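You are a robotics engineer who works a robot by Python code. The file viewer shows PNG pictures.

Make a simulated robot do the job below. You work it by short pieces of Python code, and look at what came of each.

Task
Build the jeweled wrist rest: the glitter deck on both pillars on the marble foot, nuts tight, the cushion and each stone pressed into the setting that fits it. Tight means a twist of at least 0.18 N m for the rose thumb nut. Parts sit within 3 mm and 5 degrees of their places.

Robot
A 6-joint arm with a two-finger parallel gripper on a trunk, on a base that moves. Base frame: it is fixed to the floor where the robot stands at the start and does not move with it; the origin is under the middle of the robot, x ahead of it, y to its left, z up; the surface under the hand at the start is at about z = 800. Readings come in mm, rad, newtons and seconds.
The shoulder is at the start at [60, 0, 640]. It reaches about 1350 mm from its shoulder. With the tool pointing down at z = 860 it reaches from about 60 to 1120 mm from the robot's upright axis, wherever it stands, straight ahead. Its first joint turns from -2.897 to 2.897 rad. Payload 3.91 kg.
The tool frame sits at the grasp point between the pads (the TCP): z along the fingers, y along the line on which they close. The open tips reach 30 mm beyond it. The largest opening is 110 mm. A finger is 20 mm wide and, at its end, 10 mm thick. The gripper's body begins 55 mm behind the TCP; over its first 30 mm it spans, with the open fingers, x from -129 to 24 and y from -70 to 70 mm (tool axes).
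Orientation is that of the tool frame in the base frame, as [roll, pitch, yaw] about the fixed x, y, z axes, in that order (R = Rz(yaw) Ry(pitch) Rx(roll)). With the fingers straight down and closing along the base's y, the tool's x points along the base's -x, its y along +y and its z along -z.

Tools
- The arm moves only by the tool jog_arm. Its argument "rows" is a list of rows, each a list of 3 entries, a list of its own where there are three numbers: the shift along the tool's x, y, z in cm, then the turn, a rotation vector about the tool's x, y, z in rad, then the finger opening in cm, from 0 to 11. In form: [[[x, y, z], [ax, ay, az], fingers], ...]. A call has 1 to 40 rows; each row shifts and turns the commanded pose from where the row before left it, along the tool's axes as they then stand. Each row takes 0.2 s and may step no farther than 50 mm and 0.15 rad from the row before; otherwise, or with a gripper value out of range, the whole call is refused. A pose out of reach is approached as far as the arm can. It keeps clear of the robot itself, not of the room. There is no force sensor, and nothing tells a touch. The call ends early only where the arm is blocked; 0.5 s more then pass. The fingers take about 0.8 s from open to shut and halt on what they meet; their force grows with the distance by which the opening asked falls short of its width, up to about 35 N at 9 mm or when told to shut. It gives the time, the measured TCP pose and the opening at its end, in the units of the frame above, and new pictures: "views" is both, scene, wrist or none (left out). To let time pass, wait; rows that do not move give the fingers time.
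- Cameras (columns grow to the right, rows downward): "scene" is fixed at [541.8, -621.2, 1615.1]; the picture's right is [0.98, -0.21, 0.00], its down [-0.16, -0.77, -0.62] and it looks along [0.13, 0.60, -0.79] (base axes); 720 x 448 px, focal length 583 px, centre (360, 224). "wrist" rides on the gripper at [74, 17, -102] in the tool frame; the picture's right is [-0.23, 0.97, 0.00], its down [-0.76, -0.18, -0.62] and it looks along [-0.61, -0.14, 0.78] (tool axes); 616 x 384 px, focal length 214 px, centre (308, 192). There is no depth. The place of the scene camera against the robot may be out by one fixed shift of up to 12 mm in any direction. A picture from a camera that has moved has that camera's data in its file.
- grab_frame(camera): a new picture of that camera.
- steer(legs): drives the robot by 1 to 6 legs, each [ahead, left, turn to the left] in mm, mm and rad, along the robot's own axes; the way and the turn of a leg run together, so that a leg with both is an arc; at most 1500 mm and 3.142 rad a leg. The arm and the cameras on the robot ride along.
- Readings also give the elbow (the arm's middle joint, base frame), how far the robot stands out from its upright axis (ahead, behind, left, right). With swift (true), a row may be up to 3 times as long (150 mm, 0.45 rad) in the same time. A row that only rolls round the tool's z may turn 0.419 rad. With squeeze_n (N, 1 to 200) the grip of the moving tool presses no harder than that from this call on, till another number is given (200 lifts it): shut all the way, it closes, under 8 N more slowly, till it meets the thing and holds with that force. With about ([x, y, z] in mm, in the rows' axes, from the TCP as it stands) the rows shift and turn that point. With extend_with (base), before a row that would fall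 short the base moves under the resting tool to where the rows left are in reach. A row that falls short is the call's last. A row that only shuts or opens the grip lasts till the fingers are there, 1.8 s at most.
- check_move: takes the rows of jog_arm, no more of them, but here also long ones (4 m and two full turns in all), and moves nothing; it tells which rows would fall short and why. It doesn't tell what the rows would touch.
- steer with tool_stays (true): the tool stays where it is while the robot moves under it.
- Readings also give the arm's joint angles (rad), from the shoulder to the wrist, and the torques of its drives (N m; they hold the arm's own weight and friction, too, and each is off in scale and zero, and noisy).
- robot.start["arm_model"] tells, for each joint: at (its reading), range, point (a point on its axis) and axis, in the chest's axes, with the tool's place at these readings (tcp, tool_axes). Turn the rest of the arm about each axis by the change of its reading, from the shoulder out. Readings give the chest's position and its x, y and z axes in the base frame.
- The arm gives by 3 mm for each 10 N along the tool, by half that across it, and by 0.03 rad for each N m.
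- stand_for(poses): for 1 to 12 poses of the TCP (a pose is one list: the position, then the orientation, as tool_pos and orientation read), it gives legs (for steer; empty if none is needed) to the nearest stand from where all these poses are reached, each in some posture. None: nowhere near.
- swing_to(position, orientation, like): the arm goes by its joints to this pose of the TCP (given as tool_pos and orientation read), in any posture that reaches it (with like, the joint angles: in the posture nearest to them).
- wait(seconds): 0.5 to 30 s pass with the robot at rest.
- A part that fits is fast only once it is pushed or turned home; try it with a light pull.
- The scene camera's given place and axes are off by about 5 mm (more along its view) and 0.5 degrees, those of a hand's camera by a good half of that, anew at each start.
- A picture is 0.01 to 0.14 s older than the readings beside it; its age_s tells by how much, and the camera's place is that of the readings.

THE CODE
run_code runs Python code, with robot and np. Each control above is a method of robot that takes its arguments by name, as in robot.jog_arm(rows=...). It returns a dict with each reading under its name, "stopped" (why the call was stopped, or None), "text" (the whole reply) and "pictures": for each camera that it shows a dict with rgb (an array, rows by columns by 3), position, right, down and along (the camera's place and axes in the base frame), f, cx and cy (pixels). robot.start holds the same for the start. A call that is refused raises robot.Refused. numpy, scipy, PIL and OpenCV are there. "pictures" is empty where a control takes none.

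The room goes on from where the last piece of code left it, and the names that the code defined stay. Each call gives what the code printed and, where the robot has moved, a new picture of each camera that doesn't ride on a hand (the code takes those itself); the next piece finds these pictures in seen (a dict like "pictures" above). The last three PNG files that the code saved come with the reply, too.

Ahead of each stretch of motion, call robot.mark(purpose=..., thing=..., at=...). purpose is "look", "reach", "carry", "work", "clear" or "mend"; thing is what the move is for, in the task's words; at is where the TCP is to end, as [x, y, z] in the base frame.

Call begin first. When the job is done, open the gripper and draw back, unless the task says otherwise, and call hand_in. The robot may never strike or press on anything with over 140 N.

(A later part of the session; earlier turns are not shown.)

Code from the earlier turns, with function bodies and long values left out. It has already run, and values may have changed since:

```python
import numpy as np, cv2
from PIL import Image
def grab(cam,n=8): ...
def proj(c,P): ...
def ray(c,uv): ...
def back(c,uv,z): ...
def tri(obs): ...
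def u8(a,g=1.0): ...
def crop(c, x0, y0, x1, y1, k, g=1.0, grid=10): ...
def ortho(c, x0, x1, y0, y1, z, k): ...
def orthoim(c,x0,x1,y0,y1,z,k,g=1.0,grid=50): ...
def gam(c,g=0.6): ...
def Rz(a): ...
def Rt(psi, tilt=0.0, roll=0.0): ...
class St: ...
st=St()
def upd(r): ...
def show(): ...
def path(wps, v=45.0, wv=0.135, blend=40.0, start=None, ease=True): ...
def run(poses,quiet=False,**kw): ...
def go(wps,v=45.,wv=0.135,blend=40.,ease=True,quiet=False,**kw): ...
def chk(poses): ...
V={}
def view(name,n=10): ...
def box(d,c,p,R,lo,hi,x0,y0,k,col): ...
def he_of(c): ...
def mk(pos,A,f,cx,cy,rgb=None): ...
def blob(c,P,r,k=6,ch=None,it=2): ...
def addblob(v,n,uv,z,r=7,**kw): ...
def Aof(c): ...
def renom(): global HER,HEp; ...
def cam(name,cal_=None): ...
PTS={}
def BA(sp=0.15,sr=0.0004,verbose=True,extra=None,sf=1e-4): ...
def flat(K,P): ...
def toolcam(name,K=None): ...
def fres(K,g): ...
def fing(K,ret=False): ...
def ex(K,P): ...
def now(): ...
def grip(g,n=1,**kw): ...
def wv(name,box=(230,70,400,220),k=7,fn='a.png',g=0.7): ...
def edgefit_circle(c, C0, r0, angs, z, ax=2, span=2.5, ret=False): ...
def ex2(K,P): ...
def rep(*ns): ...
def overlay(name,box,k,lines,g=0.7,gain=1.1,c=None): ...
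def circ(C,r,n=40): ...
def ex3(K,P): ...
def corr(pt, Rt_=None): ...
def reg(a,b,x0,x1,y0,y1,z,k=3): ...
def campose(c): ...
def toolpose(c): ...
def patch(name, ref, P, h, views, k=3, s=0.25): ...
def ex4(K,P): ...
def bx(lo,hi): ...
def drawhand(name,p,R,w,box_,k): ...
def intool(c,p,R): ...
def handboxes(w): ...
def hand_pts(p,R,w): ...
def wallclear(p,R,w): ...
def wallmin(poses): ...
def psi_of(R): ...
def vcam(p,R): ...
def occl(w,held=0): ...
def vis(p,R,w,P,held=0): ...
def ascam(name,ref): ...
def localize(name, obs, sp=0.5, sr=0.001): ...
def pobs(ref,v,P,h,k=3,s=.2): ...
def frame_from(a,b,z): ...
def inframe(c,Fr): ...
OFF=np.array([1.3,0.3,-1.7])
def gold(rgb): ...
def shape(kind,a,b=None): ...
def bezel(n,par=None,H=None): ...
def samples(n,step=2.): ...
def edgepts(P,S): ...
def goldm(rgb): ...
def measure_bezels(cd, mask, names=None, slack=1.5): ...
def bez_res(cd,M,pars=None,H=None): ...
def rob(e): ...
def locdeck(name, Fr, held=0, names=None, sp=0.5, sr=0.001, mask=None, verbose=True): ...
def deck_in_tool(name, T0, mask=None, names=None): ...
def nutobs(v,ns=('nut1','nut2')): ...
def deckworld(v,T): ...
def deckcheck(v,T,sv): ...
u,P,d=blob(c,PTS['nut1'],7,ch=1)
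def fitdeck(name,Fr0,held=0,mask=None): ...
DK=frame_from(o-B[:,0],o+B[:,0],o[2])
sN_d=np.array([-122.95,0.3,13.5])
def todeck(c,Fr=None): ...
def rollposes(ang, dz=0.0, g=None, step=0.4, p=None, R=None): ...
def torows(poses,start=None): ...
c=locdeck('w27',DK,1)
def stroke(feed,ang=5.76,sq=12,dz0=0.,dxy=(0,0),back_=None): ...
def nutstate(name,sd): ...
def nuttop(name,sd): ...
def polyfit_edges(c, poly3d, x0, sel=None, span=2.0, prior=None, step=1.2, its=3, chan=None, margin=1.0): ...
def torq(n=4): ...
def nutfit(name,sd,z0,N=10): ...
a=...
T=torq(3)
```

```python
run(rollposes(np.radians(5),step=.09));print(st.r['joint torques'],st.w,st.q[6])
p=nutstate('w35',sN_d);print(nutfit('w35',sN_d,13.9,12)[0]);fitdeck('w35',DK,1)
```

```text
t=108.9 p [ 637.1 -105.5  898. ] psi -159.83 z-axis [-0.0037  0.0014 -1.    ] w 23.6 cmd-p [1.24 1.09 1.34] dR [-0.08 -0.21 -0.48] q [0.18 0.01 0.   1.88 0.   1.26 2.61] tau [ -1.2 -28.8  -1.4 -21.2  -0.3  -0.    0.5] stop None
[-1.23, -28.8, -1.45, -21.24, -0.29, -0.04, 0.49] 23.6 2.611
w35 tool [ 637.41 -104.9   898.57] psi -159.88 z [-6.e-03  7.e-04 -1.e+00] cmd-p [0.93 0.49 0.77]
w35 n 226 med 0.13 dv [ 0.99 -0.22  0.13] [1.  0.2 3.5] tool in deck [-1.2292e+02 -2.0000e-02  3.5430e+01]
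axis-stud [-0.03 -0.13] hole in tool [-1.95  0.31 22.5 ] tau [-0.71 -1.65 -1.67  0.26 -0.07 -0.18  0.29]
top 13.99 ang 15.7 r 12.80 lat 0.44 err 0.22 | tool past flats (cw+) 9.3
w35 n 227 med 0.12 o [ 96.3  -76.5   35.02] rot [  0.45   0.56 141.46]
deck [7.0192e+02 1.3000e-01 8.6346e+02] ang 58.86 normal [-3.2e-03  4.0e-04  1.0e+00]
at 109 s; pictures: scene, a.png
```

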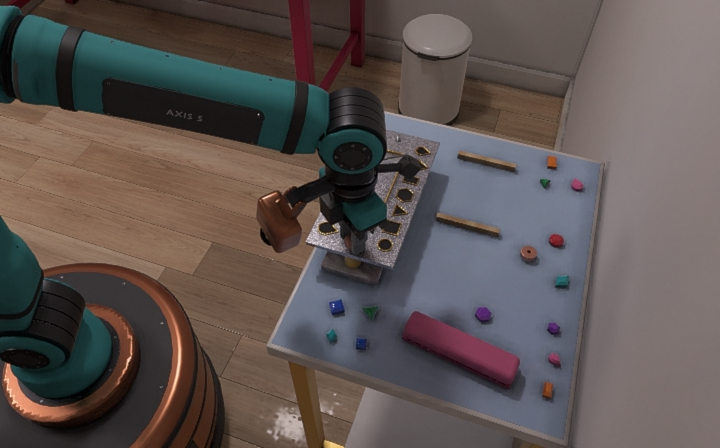

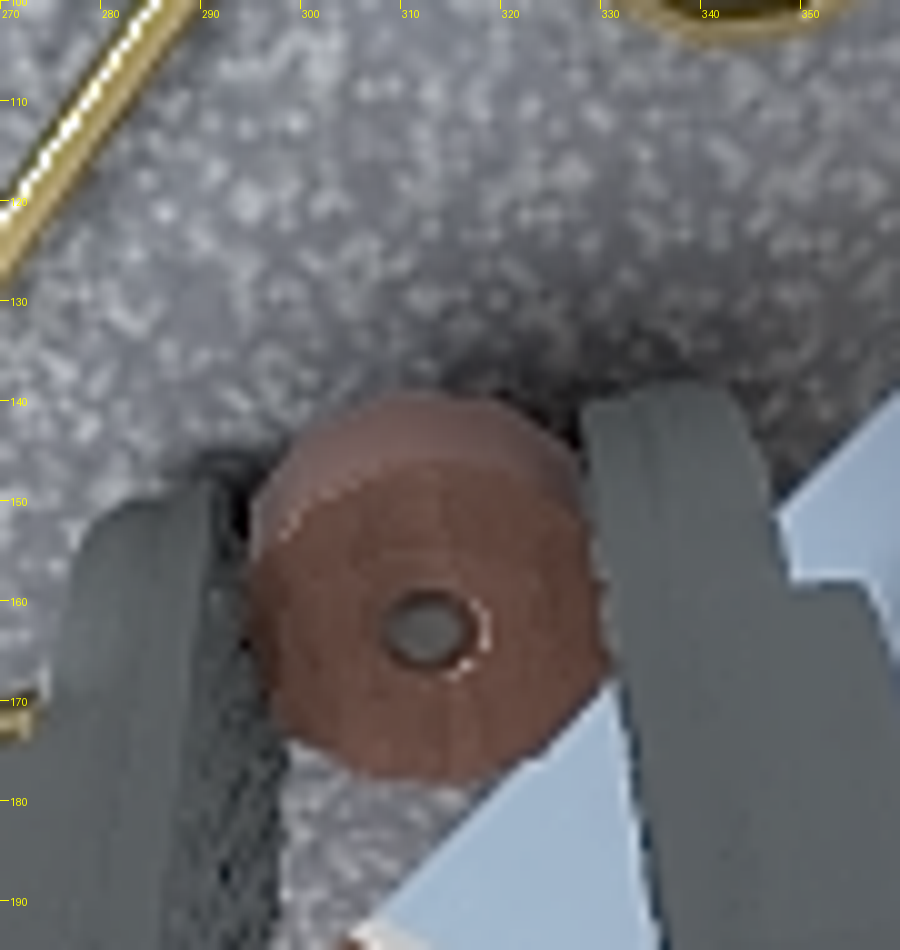

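```python
st.psi=psi_of(st.cR);st.tilt=0.;print(st.psi)
def path2(wps,v=45.,blend=20.,ease=True,start=None,wy=21.,wt=7.6):
    # wps: (p,psi,tilt,g), psi unwrapped in degrees; corners rounded, ends eased
    X=[np.array([*st.cp,st.psi,st.tilt,st.g]) if start is None else np.array(start,float)]
    for p,psi,tl,g in wps:
        l=X[-1];X.append(np.array([*(l[:3] if p is None else p),l[3] if psi is None else psi,l[4] if tl is None else tl,l[5] if g is None else g],float))
    tilted=any(abs(x[4])>1e-6 for x in X);D=[]
    for a,b in zip(X[:-1],X[1:]):
        ang=np.hypot(b[3]-a[3],b[4]-a[4])
        c=max(np.linalg.norm(b[:3]-a[:3])/v,ang/(wt if tilted else wy),1e-3);n=max(2,int(np.ceil(c*40)))
        D+=[a+(b-a)*k/n for k in range(n)]
    D=np.array(D+[X[-1]]);N=len(D);h=int(40*blend/v)
    if h>0 and len(X)>2: D=np.array([D[i-min(h,i,N-1-i):i+min(h,i,N-1-i)+1].mean(0) for i in range(N)])
    T=(N-1)/40.;n=max(1,int(np.ceil(T+(1.45 if ease else 0)-1e-6)));w=np.ones(n)
    if ease and n>1:
        w[0]=.5;w[-1]=.35
        if n>3:w[-2]=.7
    s=np.cumsum(w)/w.sum()*(N-1);Y=np.array([np.interp(s,np.arange(N),D[:,k]) for k in range(6)]).T
    return [(y[:3].copy(),Rt(y[3],y[4]),y[5]) for y in Y],Y[-1]
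def run2(pl,extra=(),**kw):
    ps,y=pl;r=run(list(ps)+list(extra),**kw);st.psi,st.tilt=y[3],y[4];return r
def go2(wps,v=45.,blend=20.,ease=True,**kw): return run2(path2(wps,v,blend,ease),**kw)
robot.mark(purpose='clear',thing='rose thumb nut',at=[637,-105,935])
grip(34,quiet=True,squeeze_n=200)
N2=PTS['nut2'];robot.mark(purpose='reach',thing='rose thumb nut',at=[float(N2[0]),float(N2[1]),836.5])
pl=path2([(st.cp+[0,0,32],st.psi+10,0,36),((800,-128,935),65,0,42),((N2[0]-4,N2[1],905),110,0,42),(np.array([N2[0],N2[1],866])+OFF,110,0,42)],blend=18)
print(wallmin(pl[0]),[np.round([*p[0],psi_of(p[1])]).tolist() for p in pl[0]]);chk(pl[0])
run2(pl)
c=wv('w36',(230,90,420,230),7)
c=cam('w36');u,P,d=blob(c,PTS['nut2'],7,ch=1);print(P-PTS['nut2'],P-c['p'],edgefit_circle(c,P,12.8,np.arange(0,360,5),PTS['nut2'][2]))
Image.fromarray(u8(c['rgb'],1.2)).resize((616*2,384*2),Image.BICUBIC).save('b.png')
```

```text
-160.31552117587745
29 [[639.0, -104.0, 920.0, -154.0], [649.0, -106.0, 932.0, -136.0], [664.0, -108.0, 932.0, -116.0], [679.0, -110.0, 932.0, -96.0], [694.0, -113.0, 933.0, -76.0], [709.0, -115.0, 933.0, -56.0], [724.0, -117.0, 933.0, -36.0], [739.0, -119.0, 934.0, -16.0], [754.0, -121.0, 934.0, 3.0], [769.0, -123.0, 934.0, 23.0], [784.0, -126.0, 935.0, 43.0], [800.0, -128.0, 934.0, 63.0], [837.0, -133.0, 926.0, 79.0], [878.0, -139.0, 916.0, 94.0], [916.0, -144.0, 903.0, 108.0], [925.0, -144.0, 879.0, 110.0], [927.0, -144.0, 864.0, 110.0]]
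every row is in reach
Traceback (most recent call last):
  File "code66", line 29, in <module>
    run2(pl)
    ~~~~^^^^
  File "code66", line 22, in run2
    ps,y=pl;r=run(list(ps)+list(extra),**kw);st.psi,st.tilt=y[3],y[4];return r
              ~~~^^^^^^^^^^^^^^^^^^^^^^^^^^^
  File "code6", line 60, in run
    r=robot.jog_arm(rows=torows(ch),**kw);upd(r)
Refused: row 2 steps farther than a row can; nothing moved
at 110 s; pictures: scene
```

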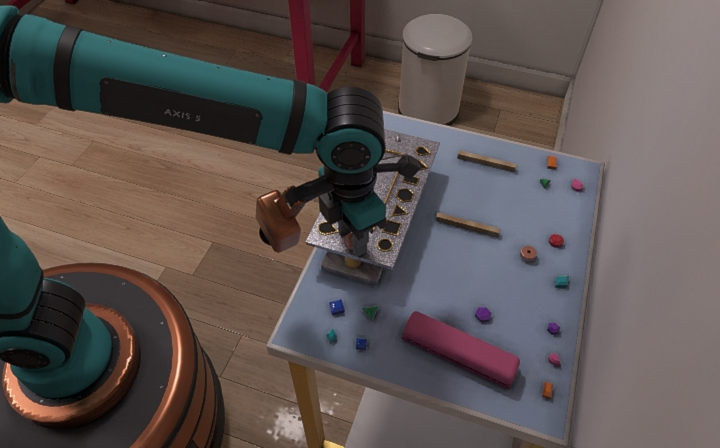

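```python
pl=path2([(st.cp+[0,0,45],st.psi+15,0,36),((800,-128,940),65,0,42),((N2[0]-4,N2[1],905),110,0,42),(np.array([N2[0],N2[1],866])+OFF,110,0,42)],v=36,blend=14,wy=18)
print(wallmin(pl[0]),[np.round([*p[0],psi_of(p[1])]).tolist() for p in pl[0]])
run2(pl,swift=True)
c=wv('w36',(230,90,420,230),7)
c=cam('w36');u,P,d=blob(c,PTS['nut2'],7,ch=1);print(P-PTS['nut2'],P-c['p'],edgefit_circle(c,P,12.8,np.arange(0,360,5),PTS['nut2'][2]))
Image.fromarray(u8(c['rgb'],1.2)).resize((616*2,384*2),Image.BICUBIC).save('b.png')
```

```text
29 [[638.0, -104.0, 916.0, -155.0], [641.0, -105.0, 943.0, -142.0], [654.0, -107.0, 944.0, -125.0], [667.0, -109.0, 944.0, -108.0], [680.0, -111.0, 943.0, -91.0], [693.0, -112.0, 943.0, -74.0], [707.0, -114.0, 943.0, -57.0], [720.0, -116.0, 942.0, -40.0], [733.0, -118.0, 942.0, -22.0], [746.0, -120.0, 941.0, -5.0], [759.0, -122.0, 941.0, 12.0], [772.0, -124.0, 941.0, 29.0], [785.0, -126.0, 940.0, 46.0], [800.0, -128.0, 940.0, 63.0], [829.0, -132.0, 932.0, 76.0], [862.0, -136.0, 922.0, 88.0], [894.0, -141.0, 913.0, 100.0], [921.0, -144.0, 899.0, 110.0], [925.0, -144.0, 876.0, 110.0], [927.0, -144.0, 864.0, 110.0]]
t=114.0 p [ 926.6 -145.7  863.1] psi 109.87 z-axis [-6.e-04 -2.e-04 -1.e+00] w 41.9 cmd-p [0.29 1.52 1.2 ] dR [ 0.01 -0.03  0.13] q [ 0.17  0.5   0.    1.26  0.    1.37 -2.09] tau [ -0.5 -56.4  -0.6 -20.4  -0.1   0.2   0. ] stop None
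w36 tool [ 926.02 -145.86  865.1 ] psi 109.92 z [ 2.e-04  5.e-04 -1.e+00] cmd-p [ 0.86  1.68 -0.8 ]
[0.62541297 0.09792794 0.        ] [  0.19014196   1.47723354 -51.01162261] (array([ 926.4413411 , -144.4557357 ,  814.09219301]), np.float64(12.211895558049571), np.float64(0.17752080412094529))
at 114 s; pictures: scene, a.png, b.png
```

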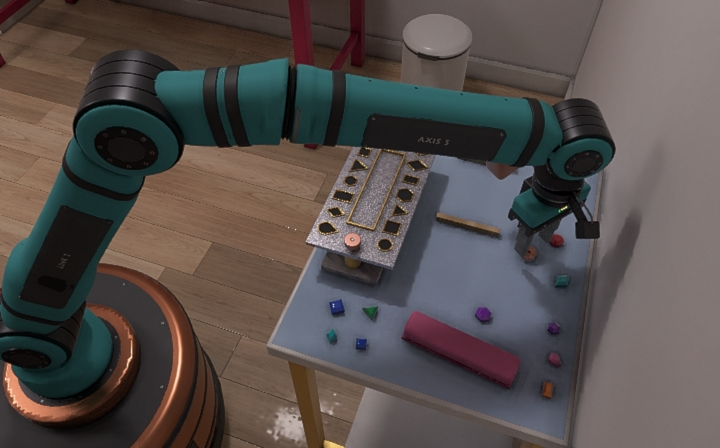

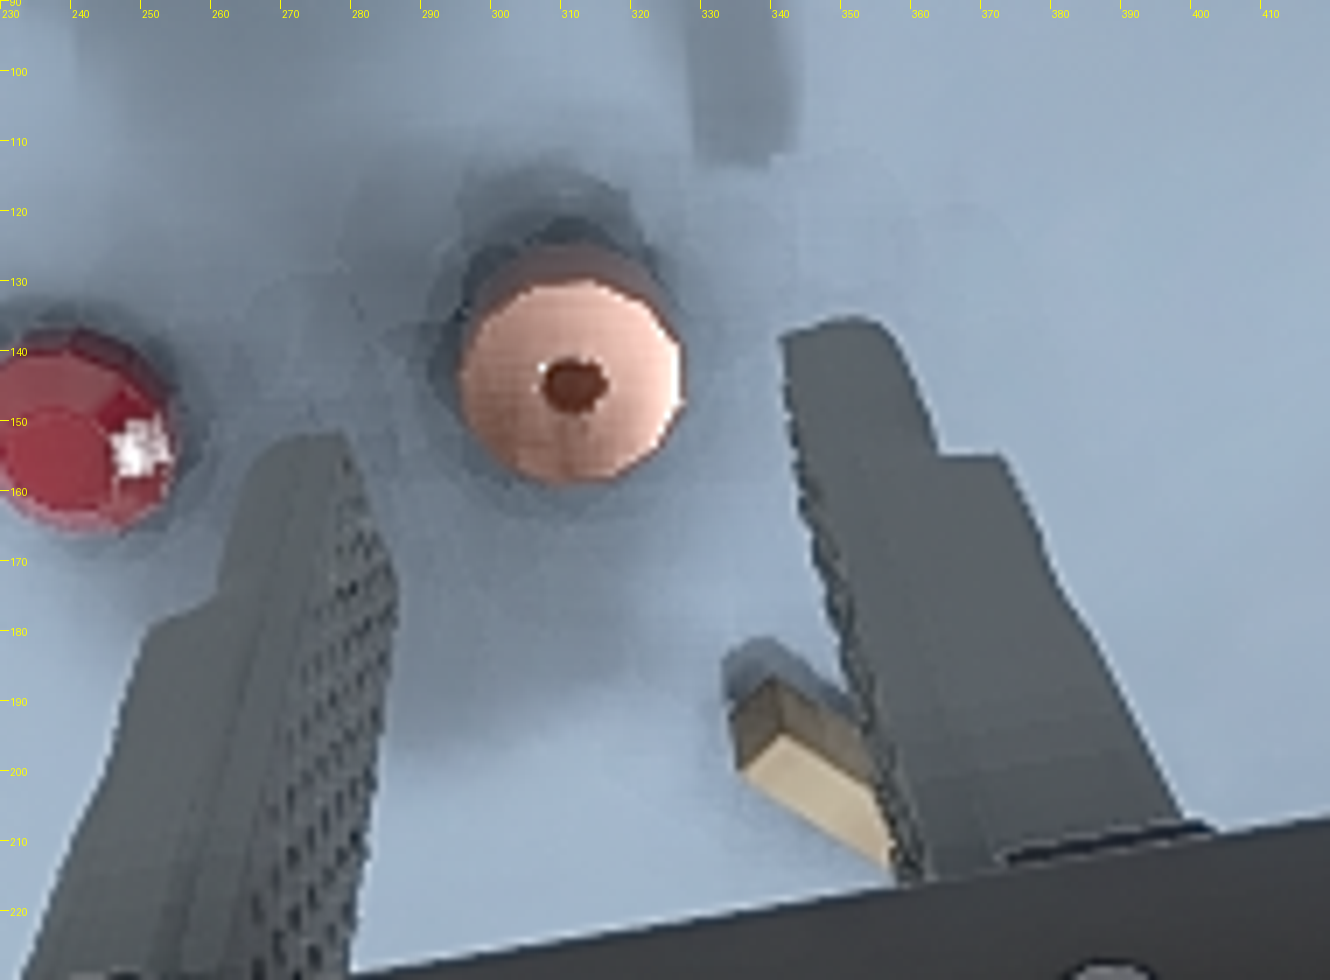

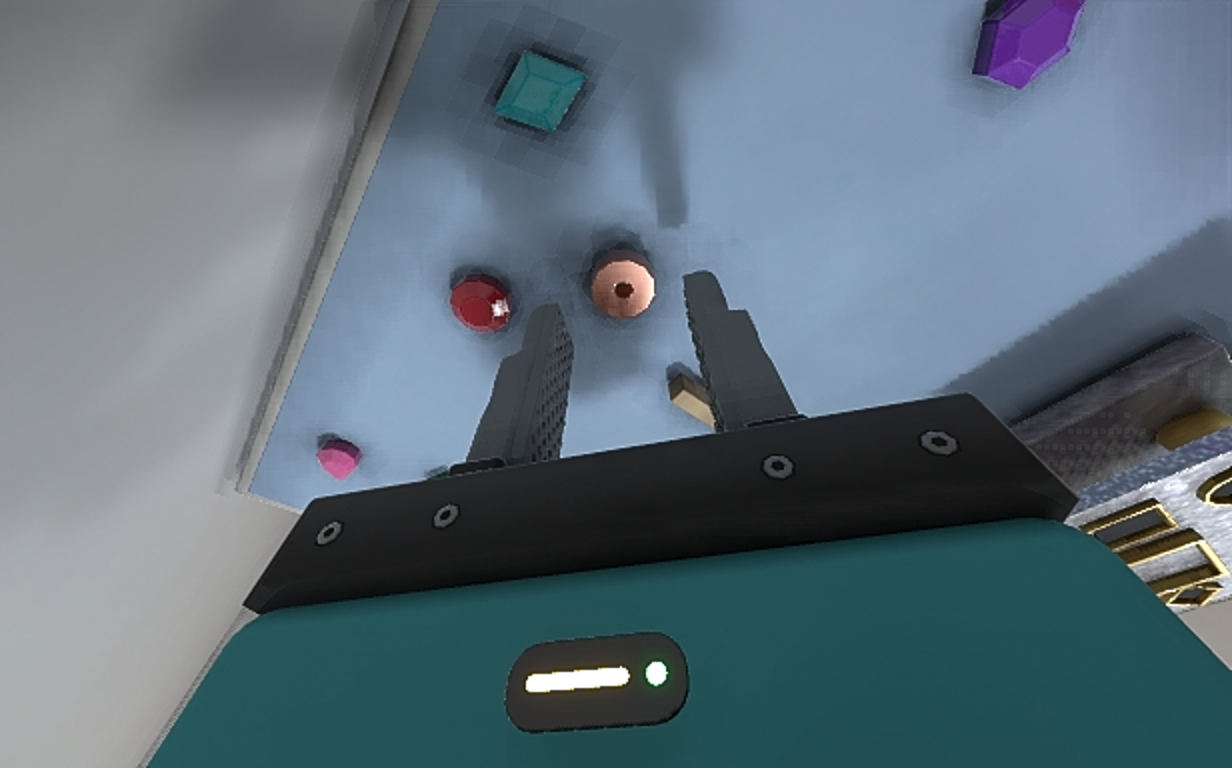

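```python
c=cam('w36');pl=path2([(st.cp+[0.3,1.3,836.3-c['p'][2]],None,None,38)],v=18)
run2(pl,[(pl[0][-1][0],pl[0][-1][1],0)])
c=wv('w37',(270,110,360,205),10,fn='b.png')
c=cam('w37');u,P,d=blob(c,PTS['nut2'],7,ch=1);print(P-PTS['nut2'],c['R'].T@(P-c['p']))
sF_d=np.array([121.25,0.1,14.]);SFw=DK[0]+DK[1]@sF_d;print(SFw)
if 22.5<st.w<26:
    robot.mark(purpose='carry',thing='rose thumb nut',at=[float(SFw[0]),float(SFw[1]),904])
    pl=path2([(st.cp+[-8,8,70],113,0,0),((800,55,958),160,0,0),(np.array([SFw[0],SFw[1],951])+OFF,171,0,0)],blend=25,wy=7.8)
    print(wallmin(pl[0]),[np.round([*p[0],psi_of(p[1])]).tolist() for p in pl[0]]);chk(pl[0])
    run2(pl);c=wv('w38',(270,100,360,195),10);c=locdeck('w38',DK,1)
```

```text
t=115.9 p [ 925.5 -143.4  834.1] psi 109.93 z-axis [-0.0047  0.0025 -1.    ] w 24.4 cmd-p [1.69 0.52 1.4 ] dR [-0.15 -0.27  0.07] q [ 0.16  0.51  0.    1.3   0.    1.32 -2.08] tau [ -1.2 -58.7  -1.  -20.8  -0.2   0.2   0.1] stop None
w37 tool [ 925.98 -143.87  834.86] psi 109.91 z [-0.0053  0.0042 -1.    ] cmd-p [1.21 0.99 0.64]
[0.43279497 0.3731752  0.        ] [ 0.35642261 -0.03538588 20.76278252]
[764.37639603 104.04884072 877.28085341]
32 [[925.0, -141.0, 856.0, 111.0], [919.0, -134.0, 896.0, 113.0], [904.0, -111.0, 912.0, 119.0], [885.0, -81.0, 920.0, 126.0], [866.0, -51.0, 929.0, 134.0], [848.0, -21.0, 937.0, 141.0], [829.0, 9.0, 945.0, 149.0], [810.0, 39.0, 953.0, 156.0], [790.0, 70.0, 955.0, 163.0], [774.0, 93.0, 951.0, 168.0], [766.0, 104.0, 949.0, 171.0]]
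every row is in reach
t=118.5 p [763.6 104.4 947.9] psi 170.66 z-axis [ 4.0e-04 -3.7e-03 -1.0e+00] w 24.4 cmd-p [ 2.08 -0.05  1.4 ] dR [0.21 0.02 0.34] q [-0.15  0.2   0.    1.56 -0.    1.38 -2.83] tau [ -1.7 -40.9  -0.4 -20.8  -0.4   0.2   0.2] stop None
w38 tool [763.8  104.47 948.68] psi 170.68 z [-3.0e-04 -4.3e-03 -1.0e+00] cmd-p [ 1.88 -0.12  0.62]
w38 n 411 med 0.13 dv [ 1.43 -0.44 -0.57] [-0.2  0.9  3. ] tool in deck [121.67  -0.64  84.83]
at 119 s; pictures: scene, b.png, a.png
```

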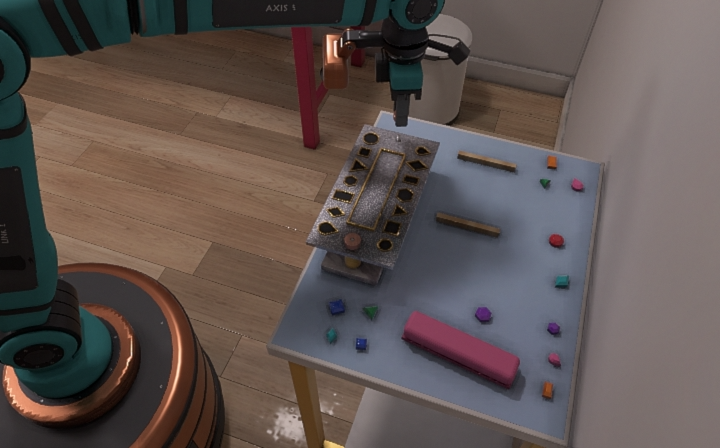

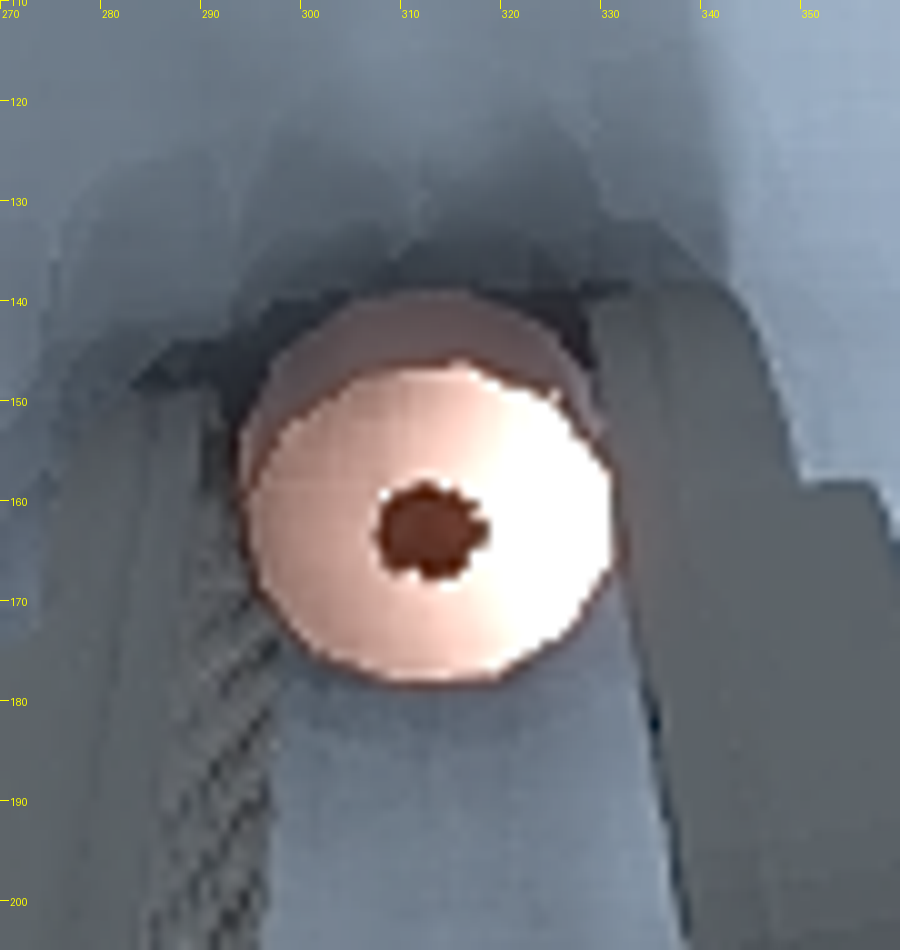

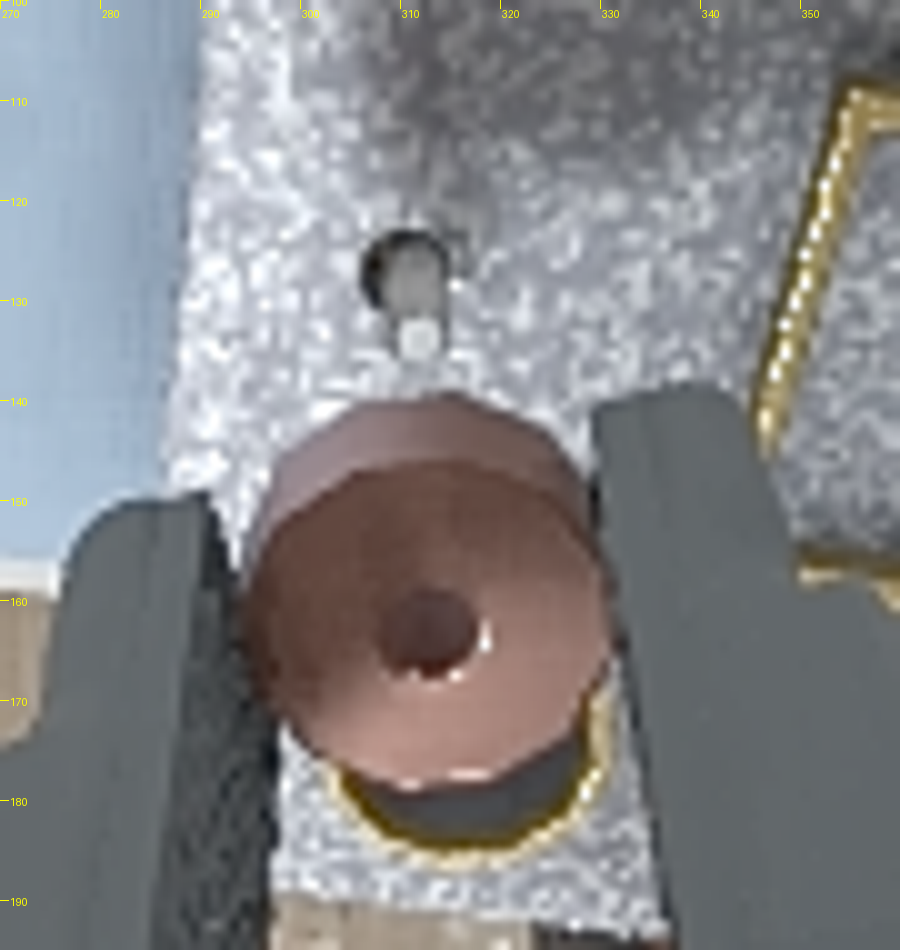

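```python
cd=inframe(cam('w38'),DK)
for z in (13.5,14):print(back(cd,(311.8,133.9),z).round(2),back(cd,(311.6,127.2),0).round(2))
tc=toolcam('w38');print(blob(tc,(0,0,20.8),6,ch=1)[1],edgefit_circle(tc,(0,0),12.6,np.arange(0,360,5),20.8))
sF_d=back(cd,(311.8,133.9),13.7);nut_t=np.array([0.35,-0.1,34.5])
p,R=todeck(cam('w38'));d=sF_d+[0,0,2.]-(p+R@nut_t);print(d)
go2([(st.cp+DK[1]@d,None,None,0)],v=14)
c=wv('w39',(270,100,360,195),10);c=locdeck('w39',DK,1);p,R=todeck(c);print('nut-stud',p+R@nut_t-sF_d)
```

```text
[ 1.2134e+02 -9.0000e-02  1.3500e+01] [121.37  -0.7    0.  ]
[121.38  -0.3   14.  ] [121.37  -0.7    0.  ]
[ 0.44232318 -0.40081316 20.8       ] (array([ 0.36575098, -0.07728744, 20.8       ]), np.float64(12.598879634200575), np.float64(0.21181602823408596))
[ -0.38267246   0.79081873 -34.62693488]
t=119.8 p [763.6 105.5 913.6] psi 170.66 z-axis [ 4.0e-04 -3.7e-03 -1.0e+00] w 24.4 cmd-p [ 1.2  -1.07  1.07] dR [0.21 0.02 0.34] q [-0.15  0.2   0.    1.62 -0.    1.32 -2.83] tau [ -0.6 -40.8  -0.8 -20.3  -0.3   0.1   0.1] stop None
w39 tool [763.44 104.7  913.93] psi 170.72 z [-7.0e-04 -3.5e-03 -1.0e+00] cmd-p [ 1.36 -0.27  0.74]
w39 n 325 med 0.2 dv [ 0.7  -0.3  -0.19] [0.3 1.8 2. ] tool in deck [121.43   0.48  50.46]
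nut-stud [0.15774685 0.39003582 2.26230824]
at 120 s; pictures: scene, a.png
```

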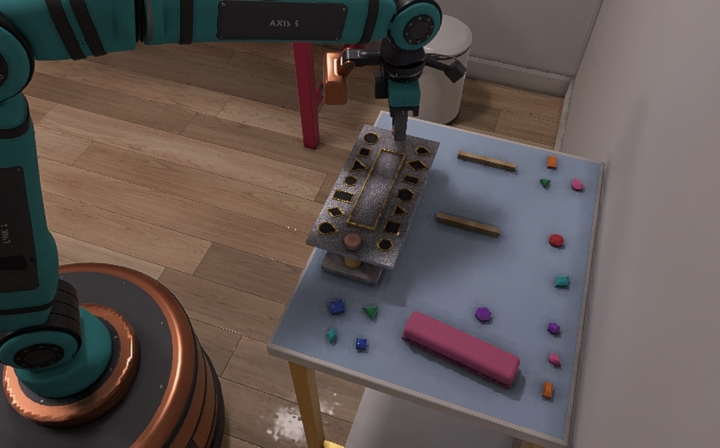

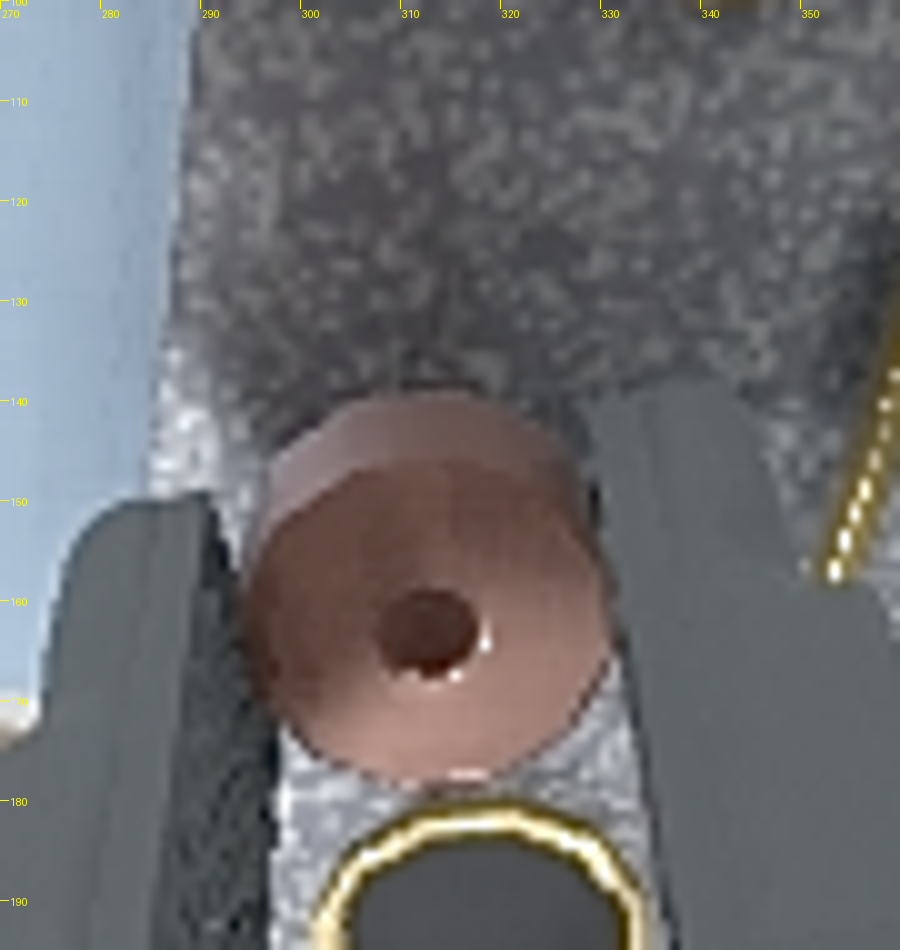

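```python
tau0=st.tau.copy()
go2([(st.cp+DK[1]@[-0.1,-0.3,-12.4],None,None,0)],v=2.5,ease=False)
def nutstate(name,sd,z0):
    c=wv(name,(270,100,360,195),10);c=locdeck(name,DK,1);p,R=todeck(c);s,z,a=nutfit(name,sd,z0,12)
    print('axis-stud',(p+R@[0,0,30]-sd).round(2)[:2],s,'dtau',(st.tau-tau0).round(2),'tau6',st.tau[6],'w',st.w);return p,z,a
p,zt,a=nutstate('w40',sF_d,18)
```

```text
t=121.1 p [762.7 104.1 902.3] psi 170.66 z-axis [ 2.0e-04 -4.7e-03 -1.0e+00] w 24.5 cmd-p [ 2.31  0.09 -0.03] dR [0.27 0.01 0.34] q [-0.15  0.21  0.    1.63 -0.    1.3  -2.83] tau [ -5.4 -39.2  -1.2 -20.9   0.3  -0.    0.2] stop None
w40 tool [763.06 104.06 903.3 ] psi 170.71 z [-6.0e-04 -4.5e-03 -1.0e+00] cmd-p [ 1.95  0.13 -1.03]
w40 n 297 med 0.24 dv [ 1.13 -0.24 -0.67] [-0.2  1.9  0.7] tool in deck [120.96   0.14  39.36]
axis-stud [-0.56  0.31] top 18.55 ang 27.6 r 12.92 lat 0.11 err 0.16 | tool past flats (cw+) -9.2 dtau [-4.78  1.63 -0.39 -0.56  0.62 -0.12  0.03] tau6 0.15 w 24.5
at 121 s; pictures: scene, a.png
```

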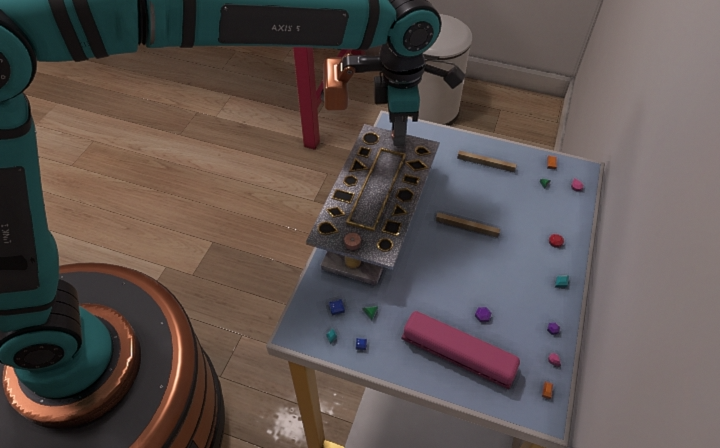

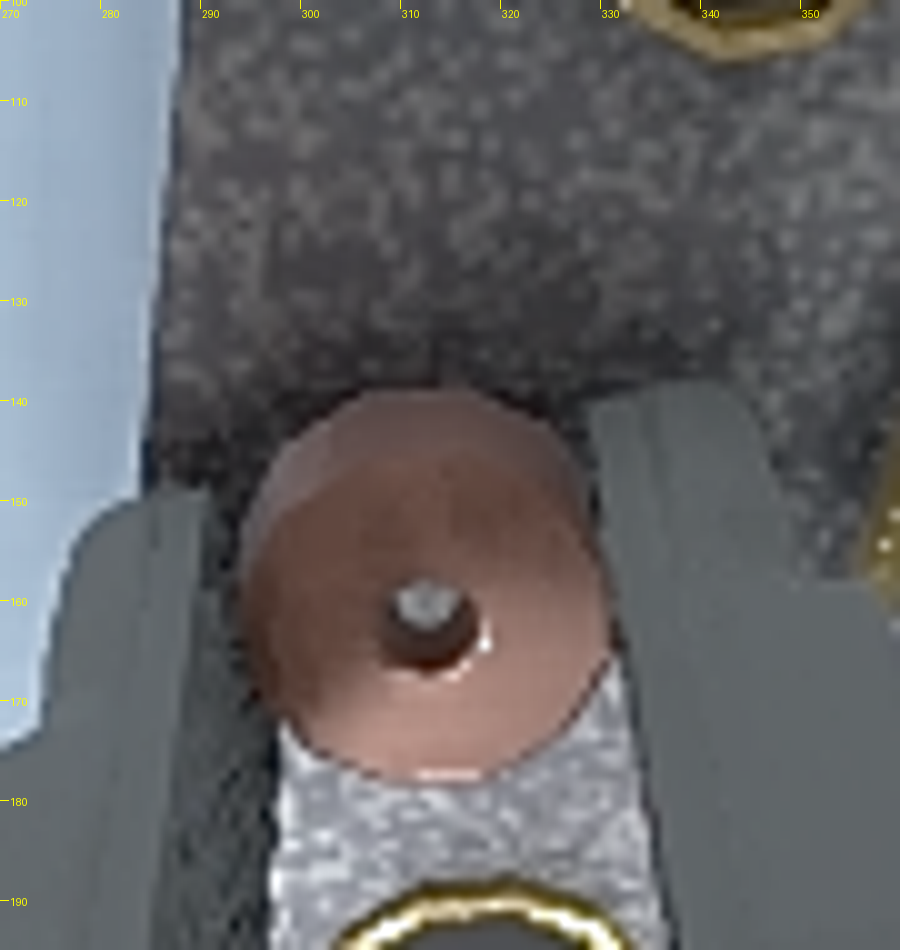

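```python
robot.mark(purpose='work',thing='rose thumb nut',at=[763.5,104,898])
q=rollposes(5.68,-1.6,0,step=.39);q=[(p+np.array([0,-.4,0])*min(1,(i+1)/6),R,g) for i,(p,R,g) in enumerate(q)]
run(q,squeeze_n=14);p,zt,a=nutstate('w41',sF_d,17.3)
for k in (42,43):
    z_before=zt
    stroke(0.9,ang=5.498,sq=14,dz0=0.5);p,zt,a=nutstate('w%d'%k,sF_d,zt-.85)
    if not 0.4<z_before-zt<1.6: break
```

```text
t=125.0 p [763.9 104.4 901.6] psi -154.62 z-axis [-0.0038 -0.0013 -1.    ] w 24.9 cmd-p [ 1.11 -0.61 -0.93] dR [ 0.08 -0.22  0.18] q [-0.15  0.21  0.    1.63 -0.    1.3   2.85] tau [ -2.7 -35.6  -1.1 -19.5  -0.2  -0.7   0. ] stop None
w41 tool [764.37 104.18 902.03] psi -154.64 z [-0.0047 -0.0014 -1.    ] cmd-p [ 0.64 -0.4  -1.36]
w41 n 122 med 0.21 dv [-0.21 -0.8  -0.79] [0.8 0.2 0. ] tool in deck [ 1.2057e+02 -5.0000e-02  3.7960e+01]
axis-stud [-0.88  0.24] top 17.75 ang 2.0 r 12.96 lat 0.48 err 0.10 | tool past flats (cw+) -9.5 dtau [-2.1   5.2  -0.31  0.83  0.13 -0.76 -0.09] tau6 0.03 w 24.9
t=133.1 p [763.3 104.2 899. ] psi -154.73 z-axis [-0.0048 -0.0062 -1.    ] w 25.0 cmd-p [ 1.71 -0.41  1.27] dR [ 0.36 -0.27  0.29] q [-0.15  0.21  0.    1.63 -0.    1.3   2.85] tau [ -1.7 -36.7  -0.2 -17.9   0.    0.3   0.1] stop None
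w42 tool [763.47 103.81 899.8 ] psi -154.73 z [-0.0065 -0.0056 -1.    ] cmd-p [ 1.53 -0.02  0.47]
w42 n 118 med 0.16 dv [ 0.79 -0.47 -1.46] [1.  0.1 0.7] tool in deck [120.58  -0.17  35.06]
axis-stud [-1.   0.1] top 16.90 ang 15.3 r 12.88 lat 0.57 err 0.10 | tool past flats (cw+) 3.9 dtau [-1.07  4.13  0.62  2.47  0.34  0.23 -0.03] tau6 0.09 w 25.0
t=141.2 p [763.9 102.7 896.2] psi -154.50 z-axis [ 6.0e-04 -3.7e-03 -1.0e+00] w 24.8 cmd-p [1.11 1.09 3.67] dR [0.21 0.04 0.06] q [-0.15  0.21  0.    1.64 -0.    1.29  2.84] tau [  0.4 -40.   -0.1 -19.3  -0.6   0.7   0.1] stop None
w43 tool [763.72 104.01 896.8 ] psi -154.46 z [-3.0e-04 -4.3e-03 -1.0e+00] cmd-p [ 1.28 -0.22  3.08]
w43 n 105 med 0.16 dv [ 0.4  -0.72 -0.73] [0.5 0.2 0.1] tool in deck [ 1.2047e+02 -8.0000e-02  3.2780e+01]
axis-stud [-0.99  0.05] top 16.03 ang 0.0 r 12.79 lat 0.69 err 0.12 | tool past flats (cw+) -11.6 dtau [ 1.02  0.81  0.71  1.05 -0.24  0.6   0.02] tau6 0.14 w 24.8
at 141 s; pictures: scene, a.png
```

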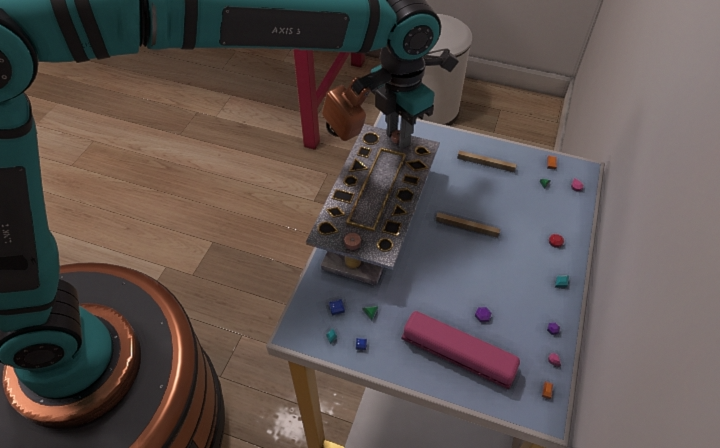

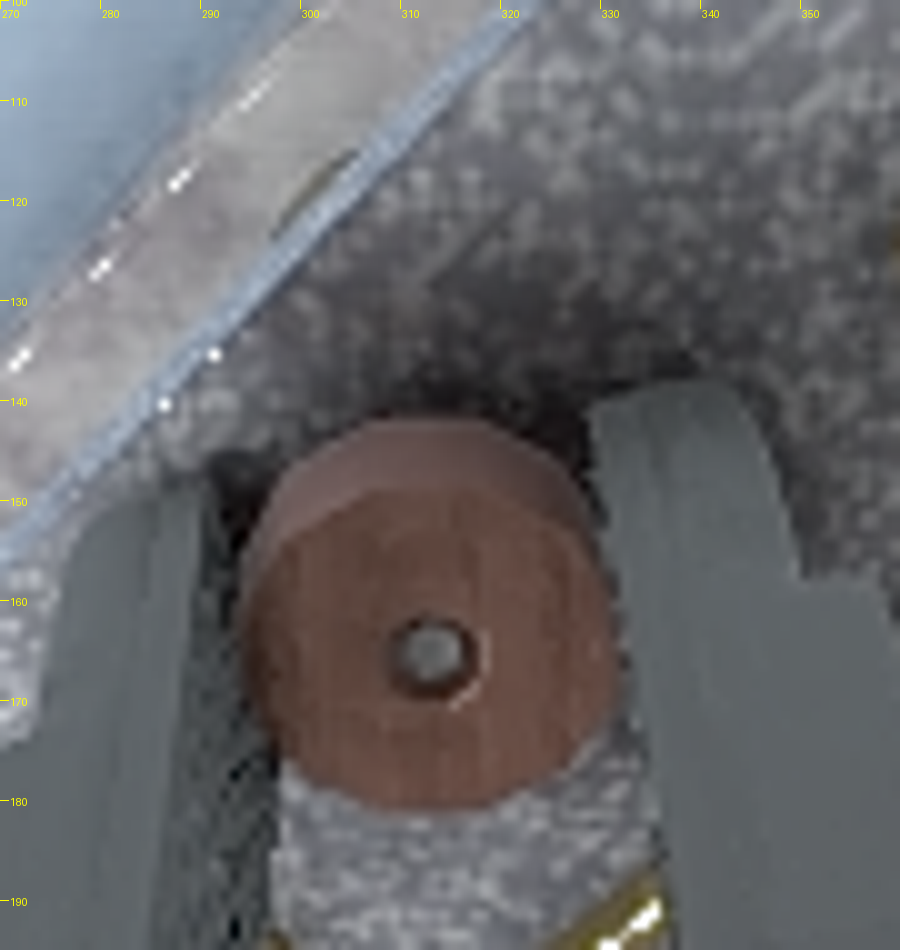

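```python
for k in (44,45):
    z_before=zt
    stroke(0.9,ang=5.498,sq=14,dz0=37.3-p[2]+0.6,dxy=tuple((DK[1]@[0.3,0,0])[:2]) if k==44 else (0,0));p,zt,a=nutstate('w%d'%k,sF_d,zt-.85)
    if not 0.4<z_before-zt<1.6: break
```

```text
t=149.4 p [764.2 104.4 901.5] psi -154.68 z-axis [ 4.7e-03 -6.0e-04 -1.0e+00] w 24.4 cmd-p [ 0.96 -0.35  2.59] dR [0.04 0.27 0.24] q [-0.15  0.21  0.    1.63 -0.    1.3   2.85] tau [ -0.2 -40.6  -0.3 -19.3  -0.6   0.5   0.1] stop None
w44 tool [764.17 103.82 902.04] psi -154.63 z [ 0.0025 -0.0023 -1.    ] cmd-p [0.99 0.23 2.05]
w44 n 122 med 0.16 dv [-0.1  -0.49 -0.61] [0.6 0.3 0.5] tool in deck [ 1.2047e+02 -1.0000e-02  3.8150e+01]
axis-stud [-0.9   0.09] top 15.37 ang 11.0 r 12.81 lat 0.47 err 0.11 | tool past flats (cw+) -0.5 dtau [ 0.37  0.19  0.48  1.01 -0.31  0.47  0.01] tau6 0.13 w 24.4
t=157.8 p [762.9 103.5 899.1] psi -154.45 z-axis [-0.0015 -0.0014 -1.    ] w 23.7 cmd-p [2.26 0.55 3.85] dR [ 0.08 -0.09  0.01] q [-0.15  0.21  0.    1.64 -0.    1.3   2.84] tau [ -2.4 -40.6  -1.6 -21.2   0.3   0.2   0.1] stop None
w45 tool [763.31 104.46 899.08] psi -154.40 z [-0.0036 -0.0012 -1.    ] cmd-p [ 1.86 -0.41  3.87]
w45 n 121 med 0.13 dv [ 0.53 -1.35 -0.1 ] [0.1 0.2 0.4] tool in deck [1.2016e+02 7.0000e-02 3.5700e+01]
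axis-stud [-1.28  0.33] top 14.85 ang 5.2 r 12.83 lat 0.58 err 0.13 | tool past flats (cw+) -6.5 dtau [-1.83  0.29 -0.79 -0.84  0.61  0.1  -0.04] tau6 0.08 w 23.7
at 158 s; pictures: scene, a.png
```

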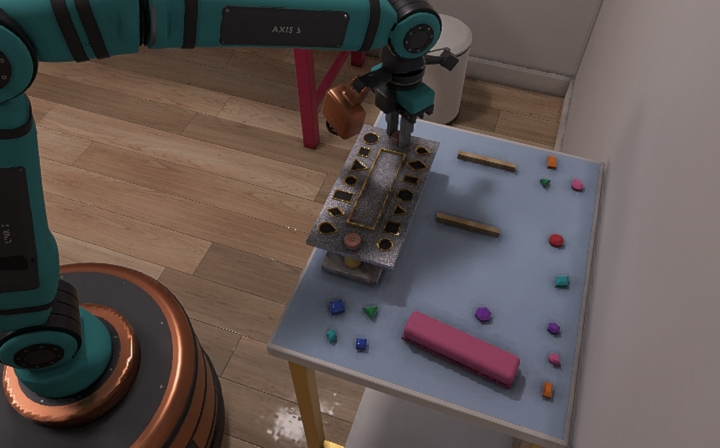

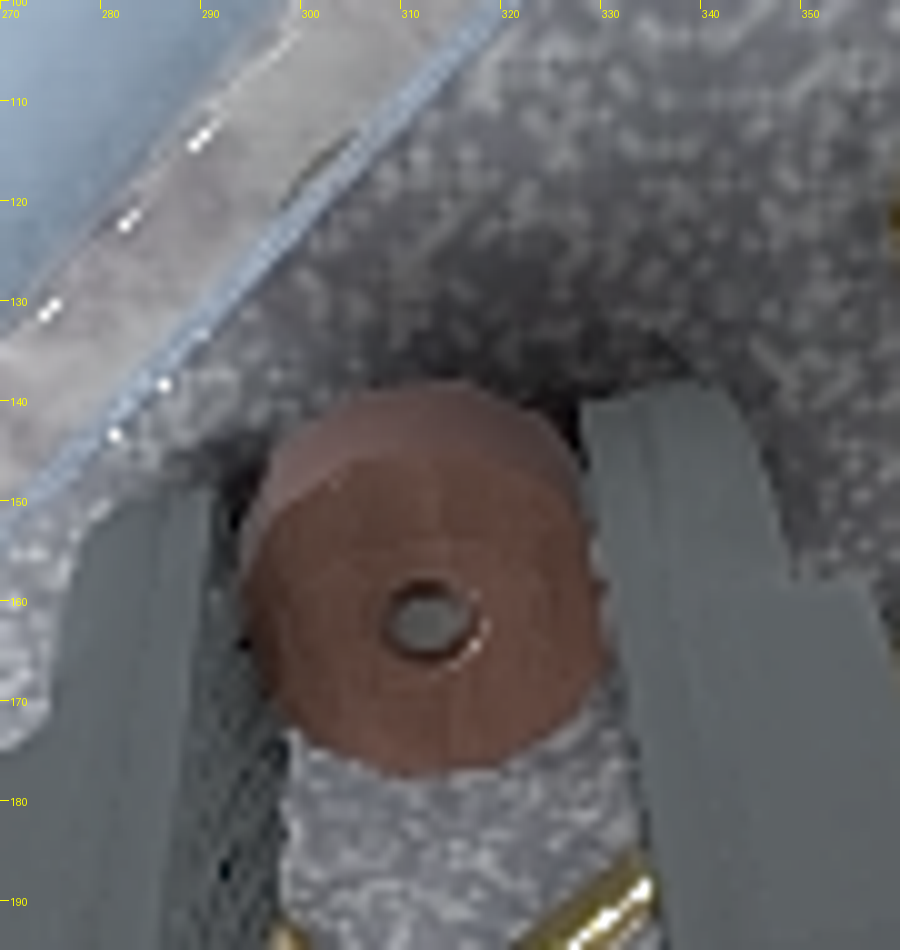

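```python
stroke(0.25,ang=np.radians(90),sq=14,dz0=37.0-p[2],back_=5.498,dxy=tuple((DK[1]@[0.4,-0.1,0])[:2]));done=90
while st.tau[6]<.3 and st.w<24.3 and done<270:
    run(rollposes(np.radians(45),-.12,step=.27));done+=45
print(done)
p,zt,a=nutstate('w46',sF_d,14.2)
```

```text
t=164.0 p [763.9 105.1 900.7] psi 70.79 z-axis [ 3.7e-03 -2.0e-04 -1.0e+00] w 23.7 cmd-p [ 1.55 -0.76  3.29] dR [ 0.01  0.21 -0.22] q [-0.15  0.21  0.    1.63 -0.    1.29 -1.09] tau [  0.3 -39.7  -0.9 -18.8  -0.5   0.2   0.3] stop None
t=165.4 p [763.5 103.5 899.2] psi 25.82 z-axis [-2.5e-03  6.0e-04 -1.0e+00] w 23.7 cmd-p [1.95 0.84 4.67] dR [-0.03 -0.14 -0.24] q [-0.15  0.21  0.    1.63 -0.    1.3  -0.3 ] tau [ -3.  -40.5  -0.8 -20.3   0.1  -0.    0.3] stop None
t=166.8 p [763.7 103.3 899.3] psi -19.34 z-axis [ 1.0e-04 -2.8e-03 -1.0e+00] w 23.7 cmd-p [1.75 1.04 4.45] dR [ 0.16  0.   -0.09] q [-0.15  0.21  0.    1.63 -0.    1.3   0.48] tau [ -2.2 -38.8  -0.5 -19.3  -0.   -0.    0.4] stop None
180
w46 tool [764.32 103.   900.21] psi -19.33 z [ 4.0e-04 -3.2e-03 -1.0e+00] cmd-p [1.13 1.33 3.55]
w46 n 409 med 0.2 dv [ 0.27  0.89 -0.53] [0.1 0.9 2. ] tool in deck [121.23  -0.16  36.4 ]
axis-stud [-0.21 -0.02] top 14.21 ang 3.7 r 12.63 lat -0.26 err 0.14 | tool past flats (cw+) 6.8 dtau [-1.59  2.07  0.28  1.02  0.3  -0.08  0.28] tau6 0.4 w 23.7
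at 167 s; pictures: scene, a.png
```

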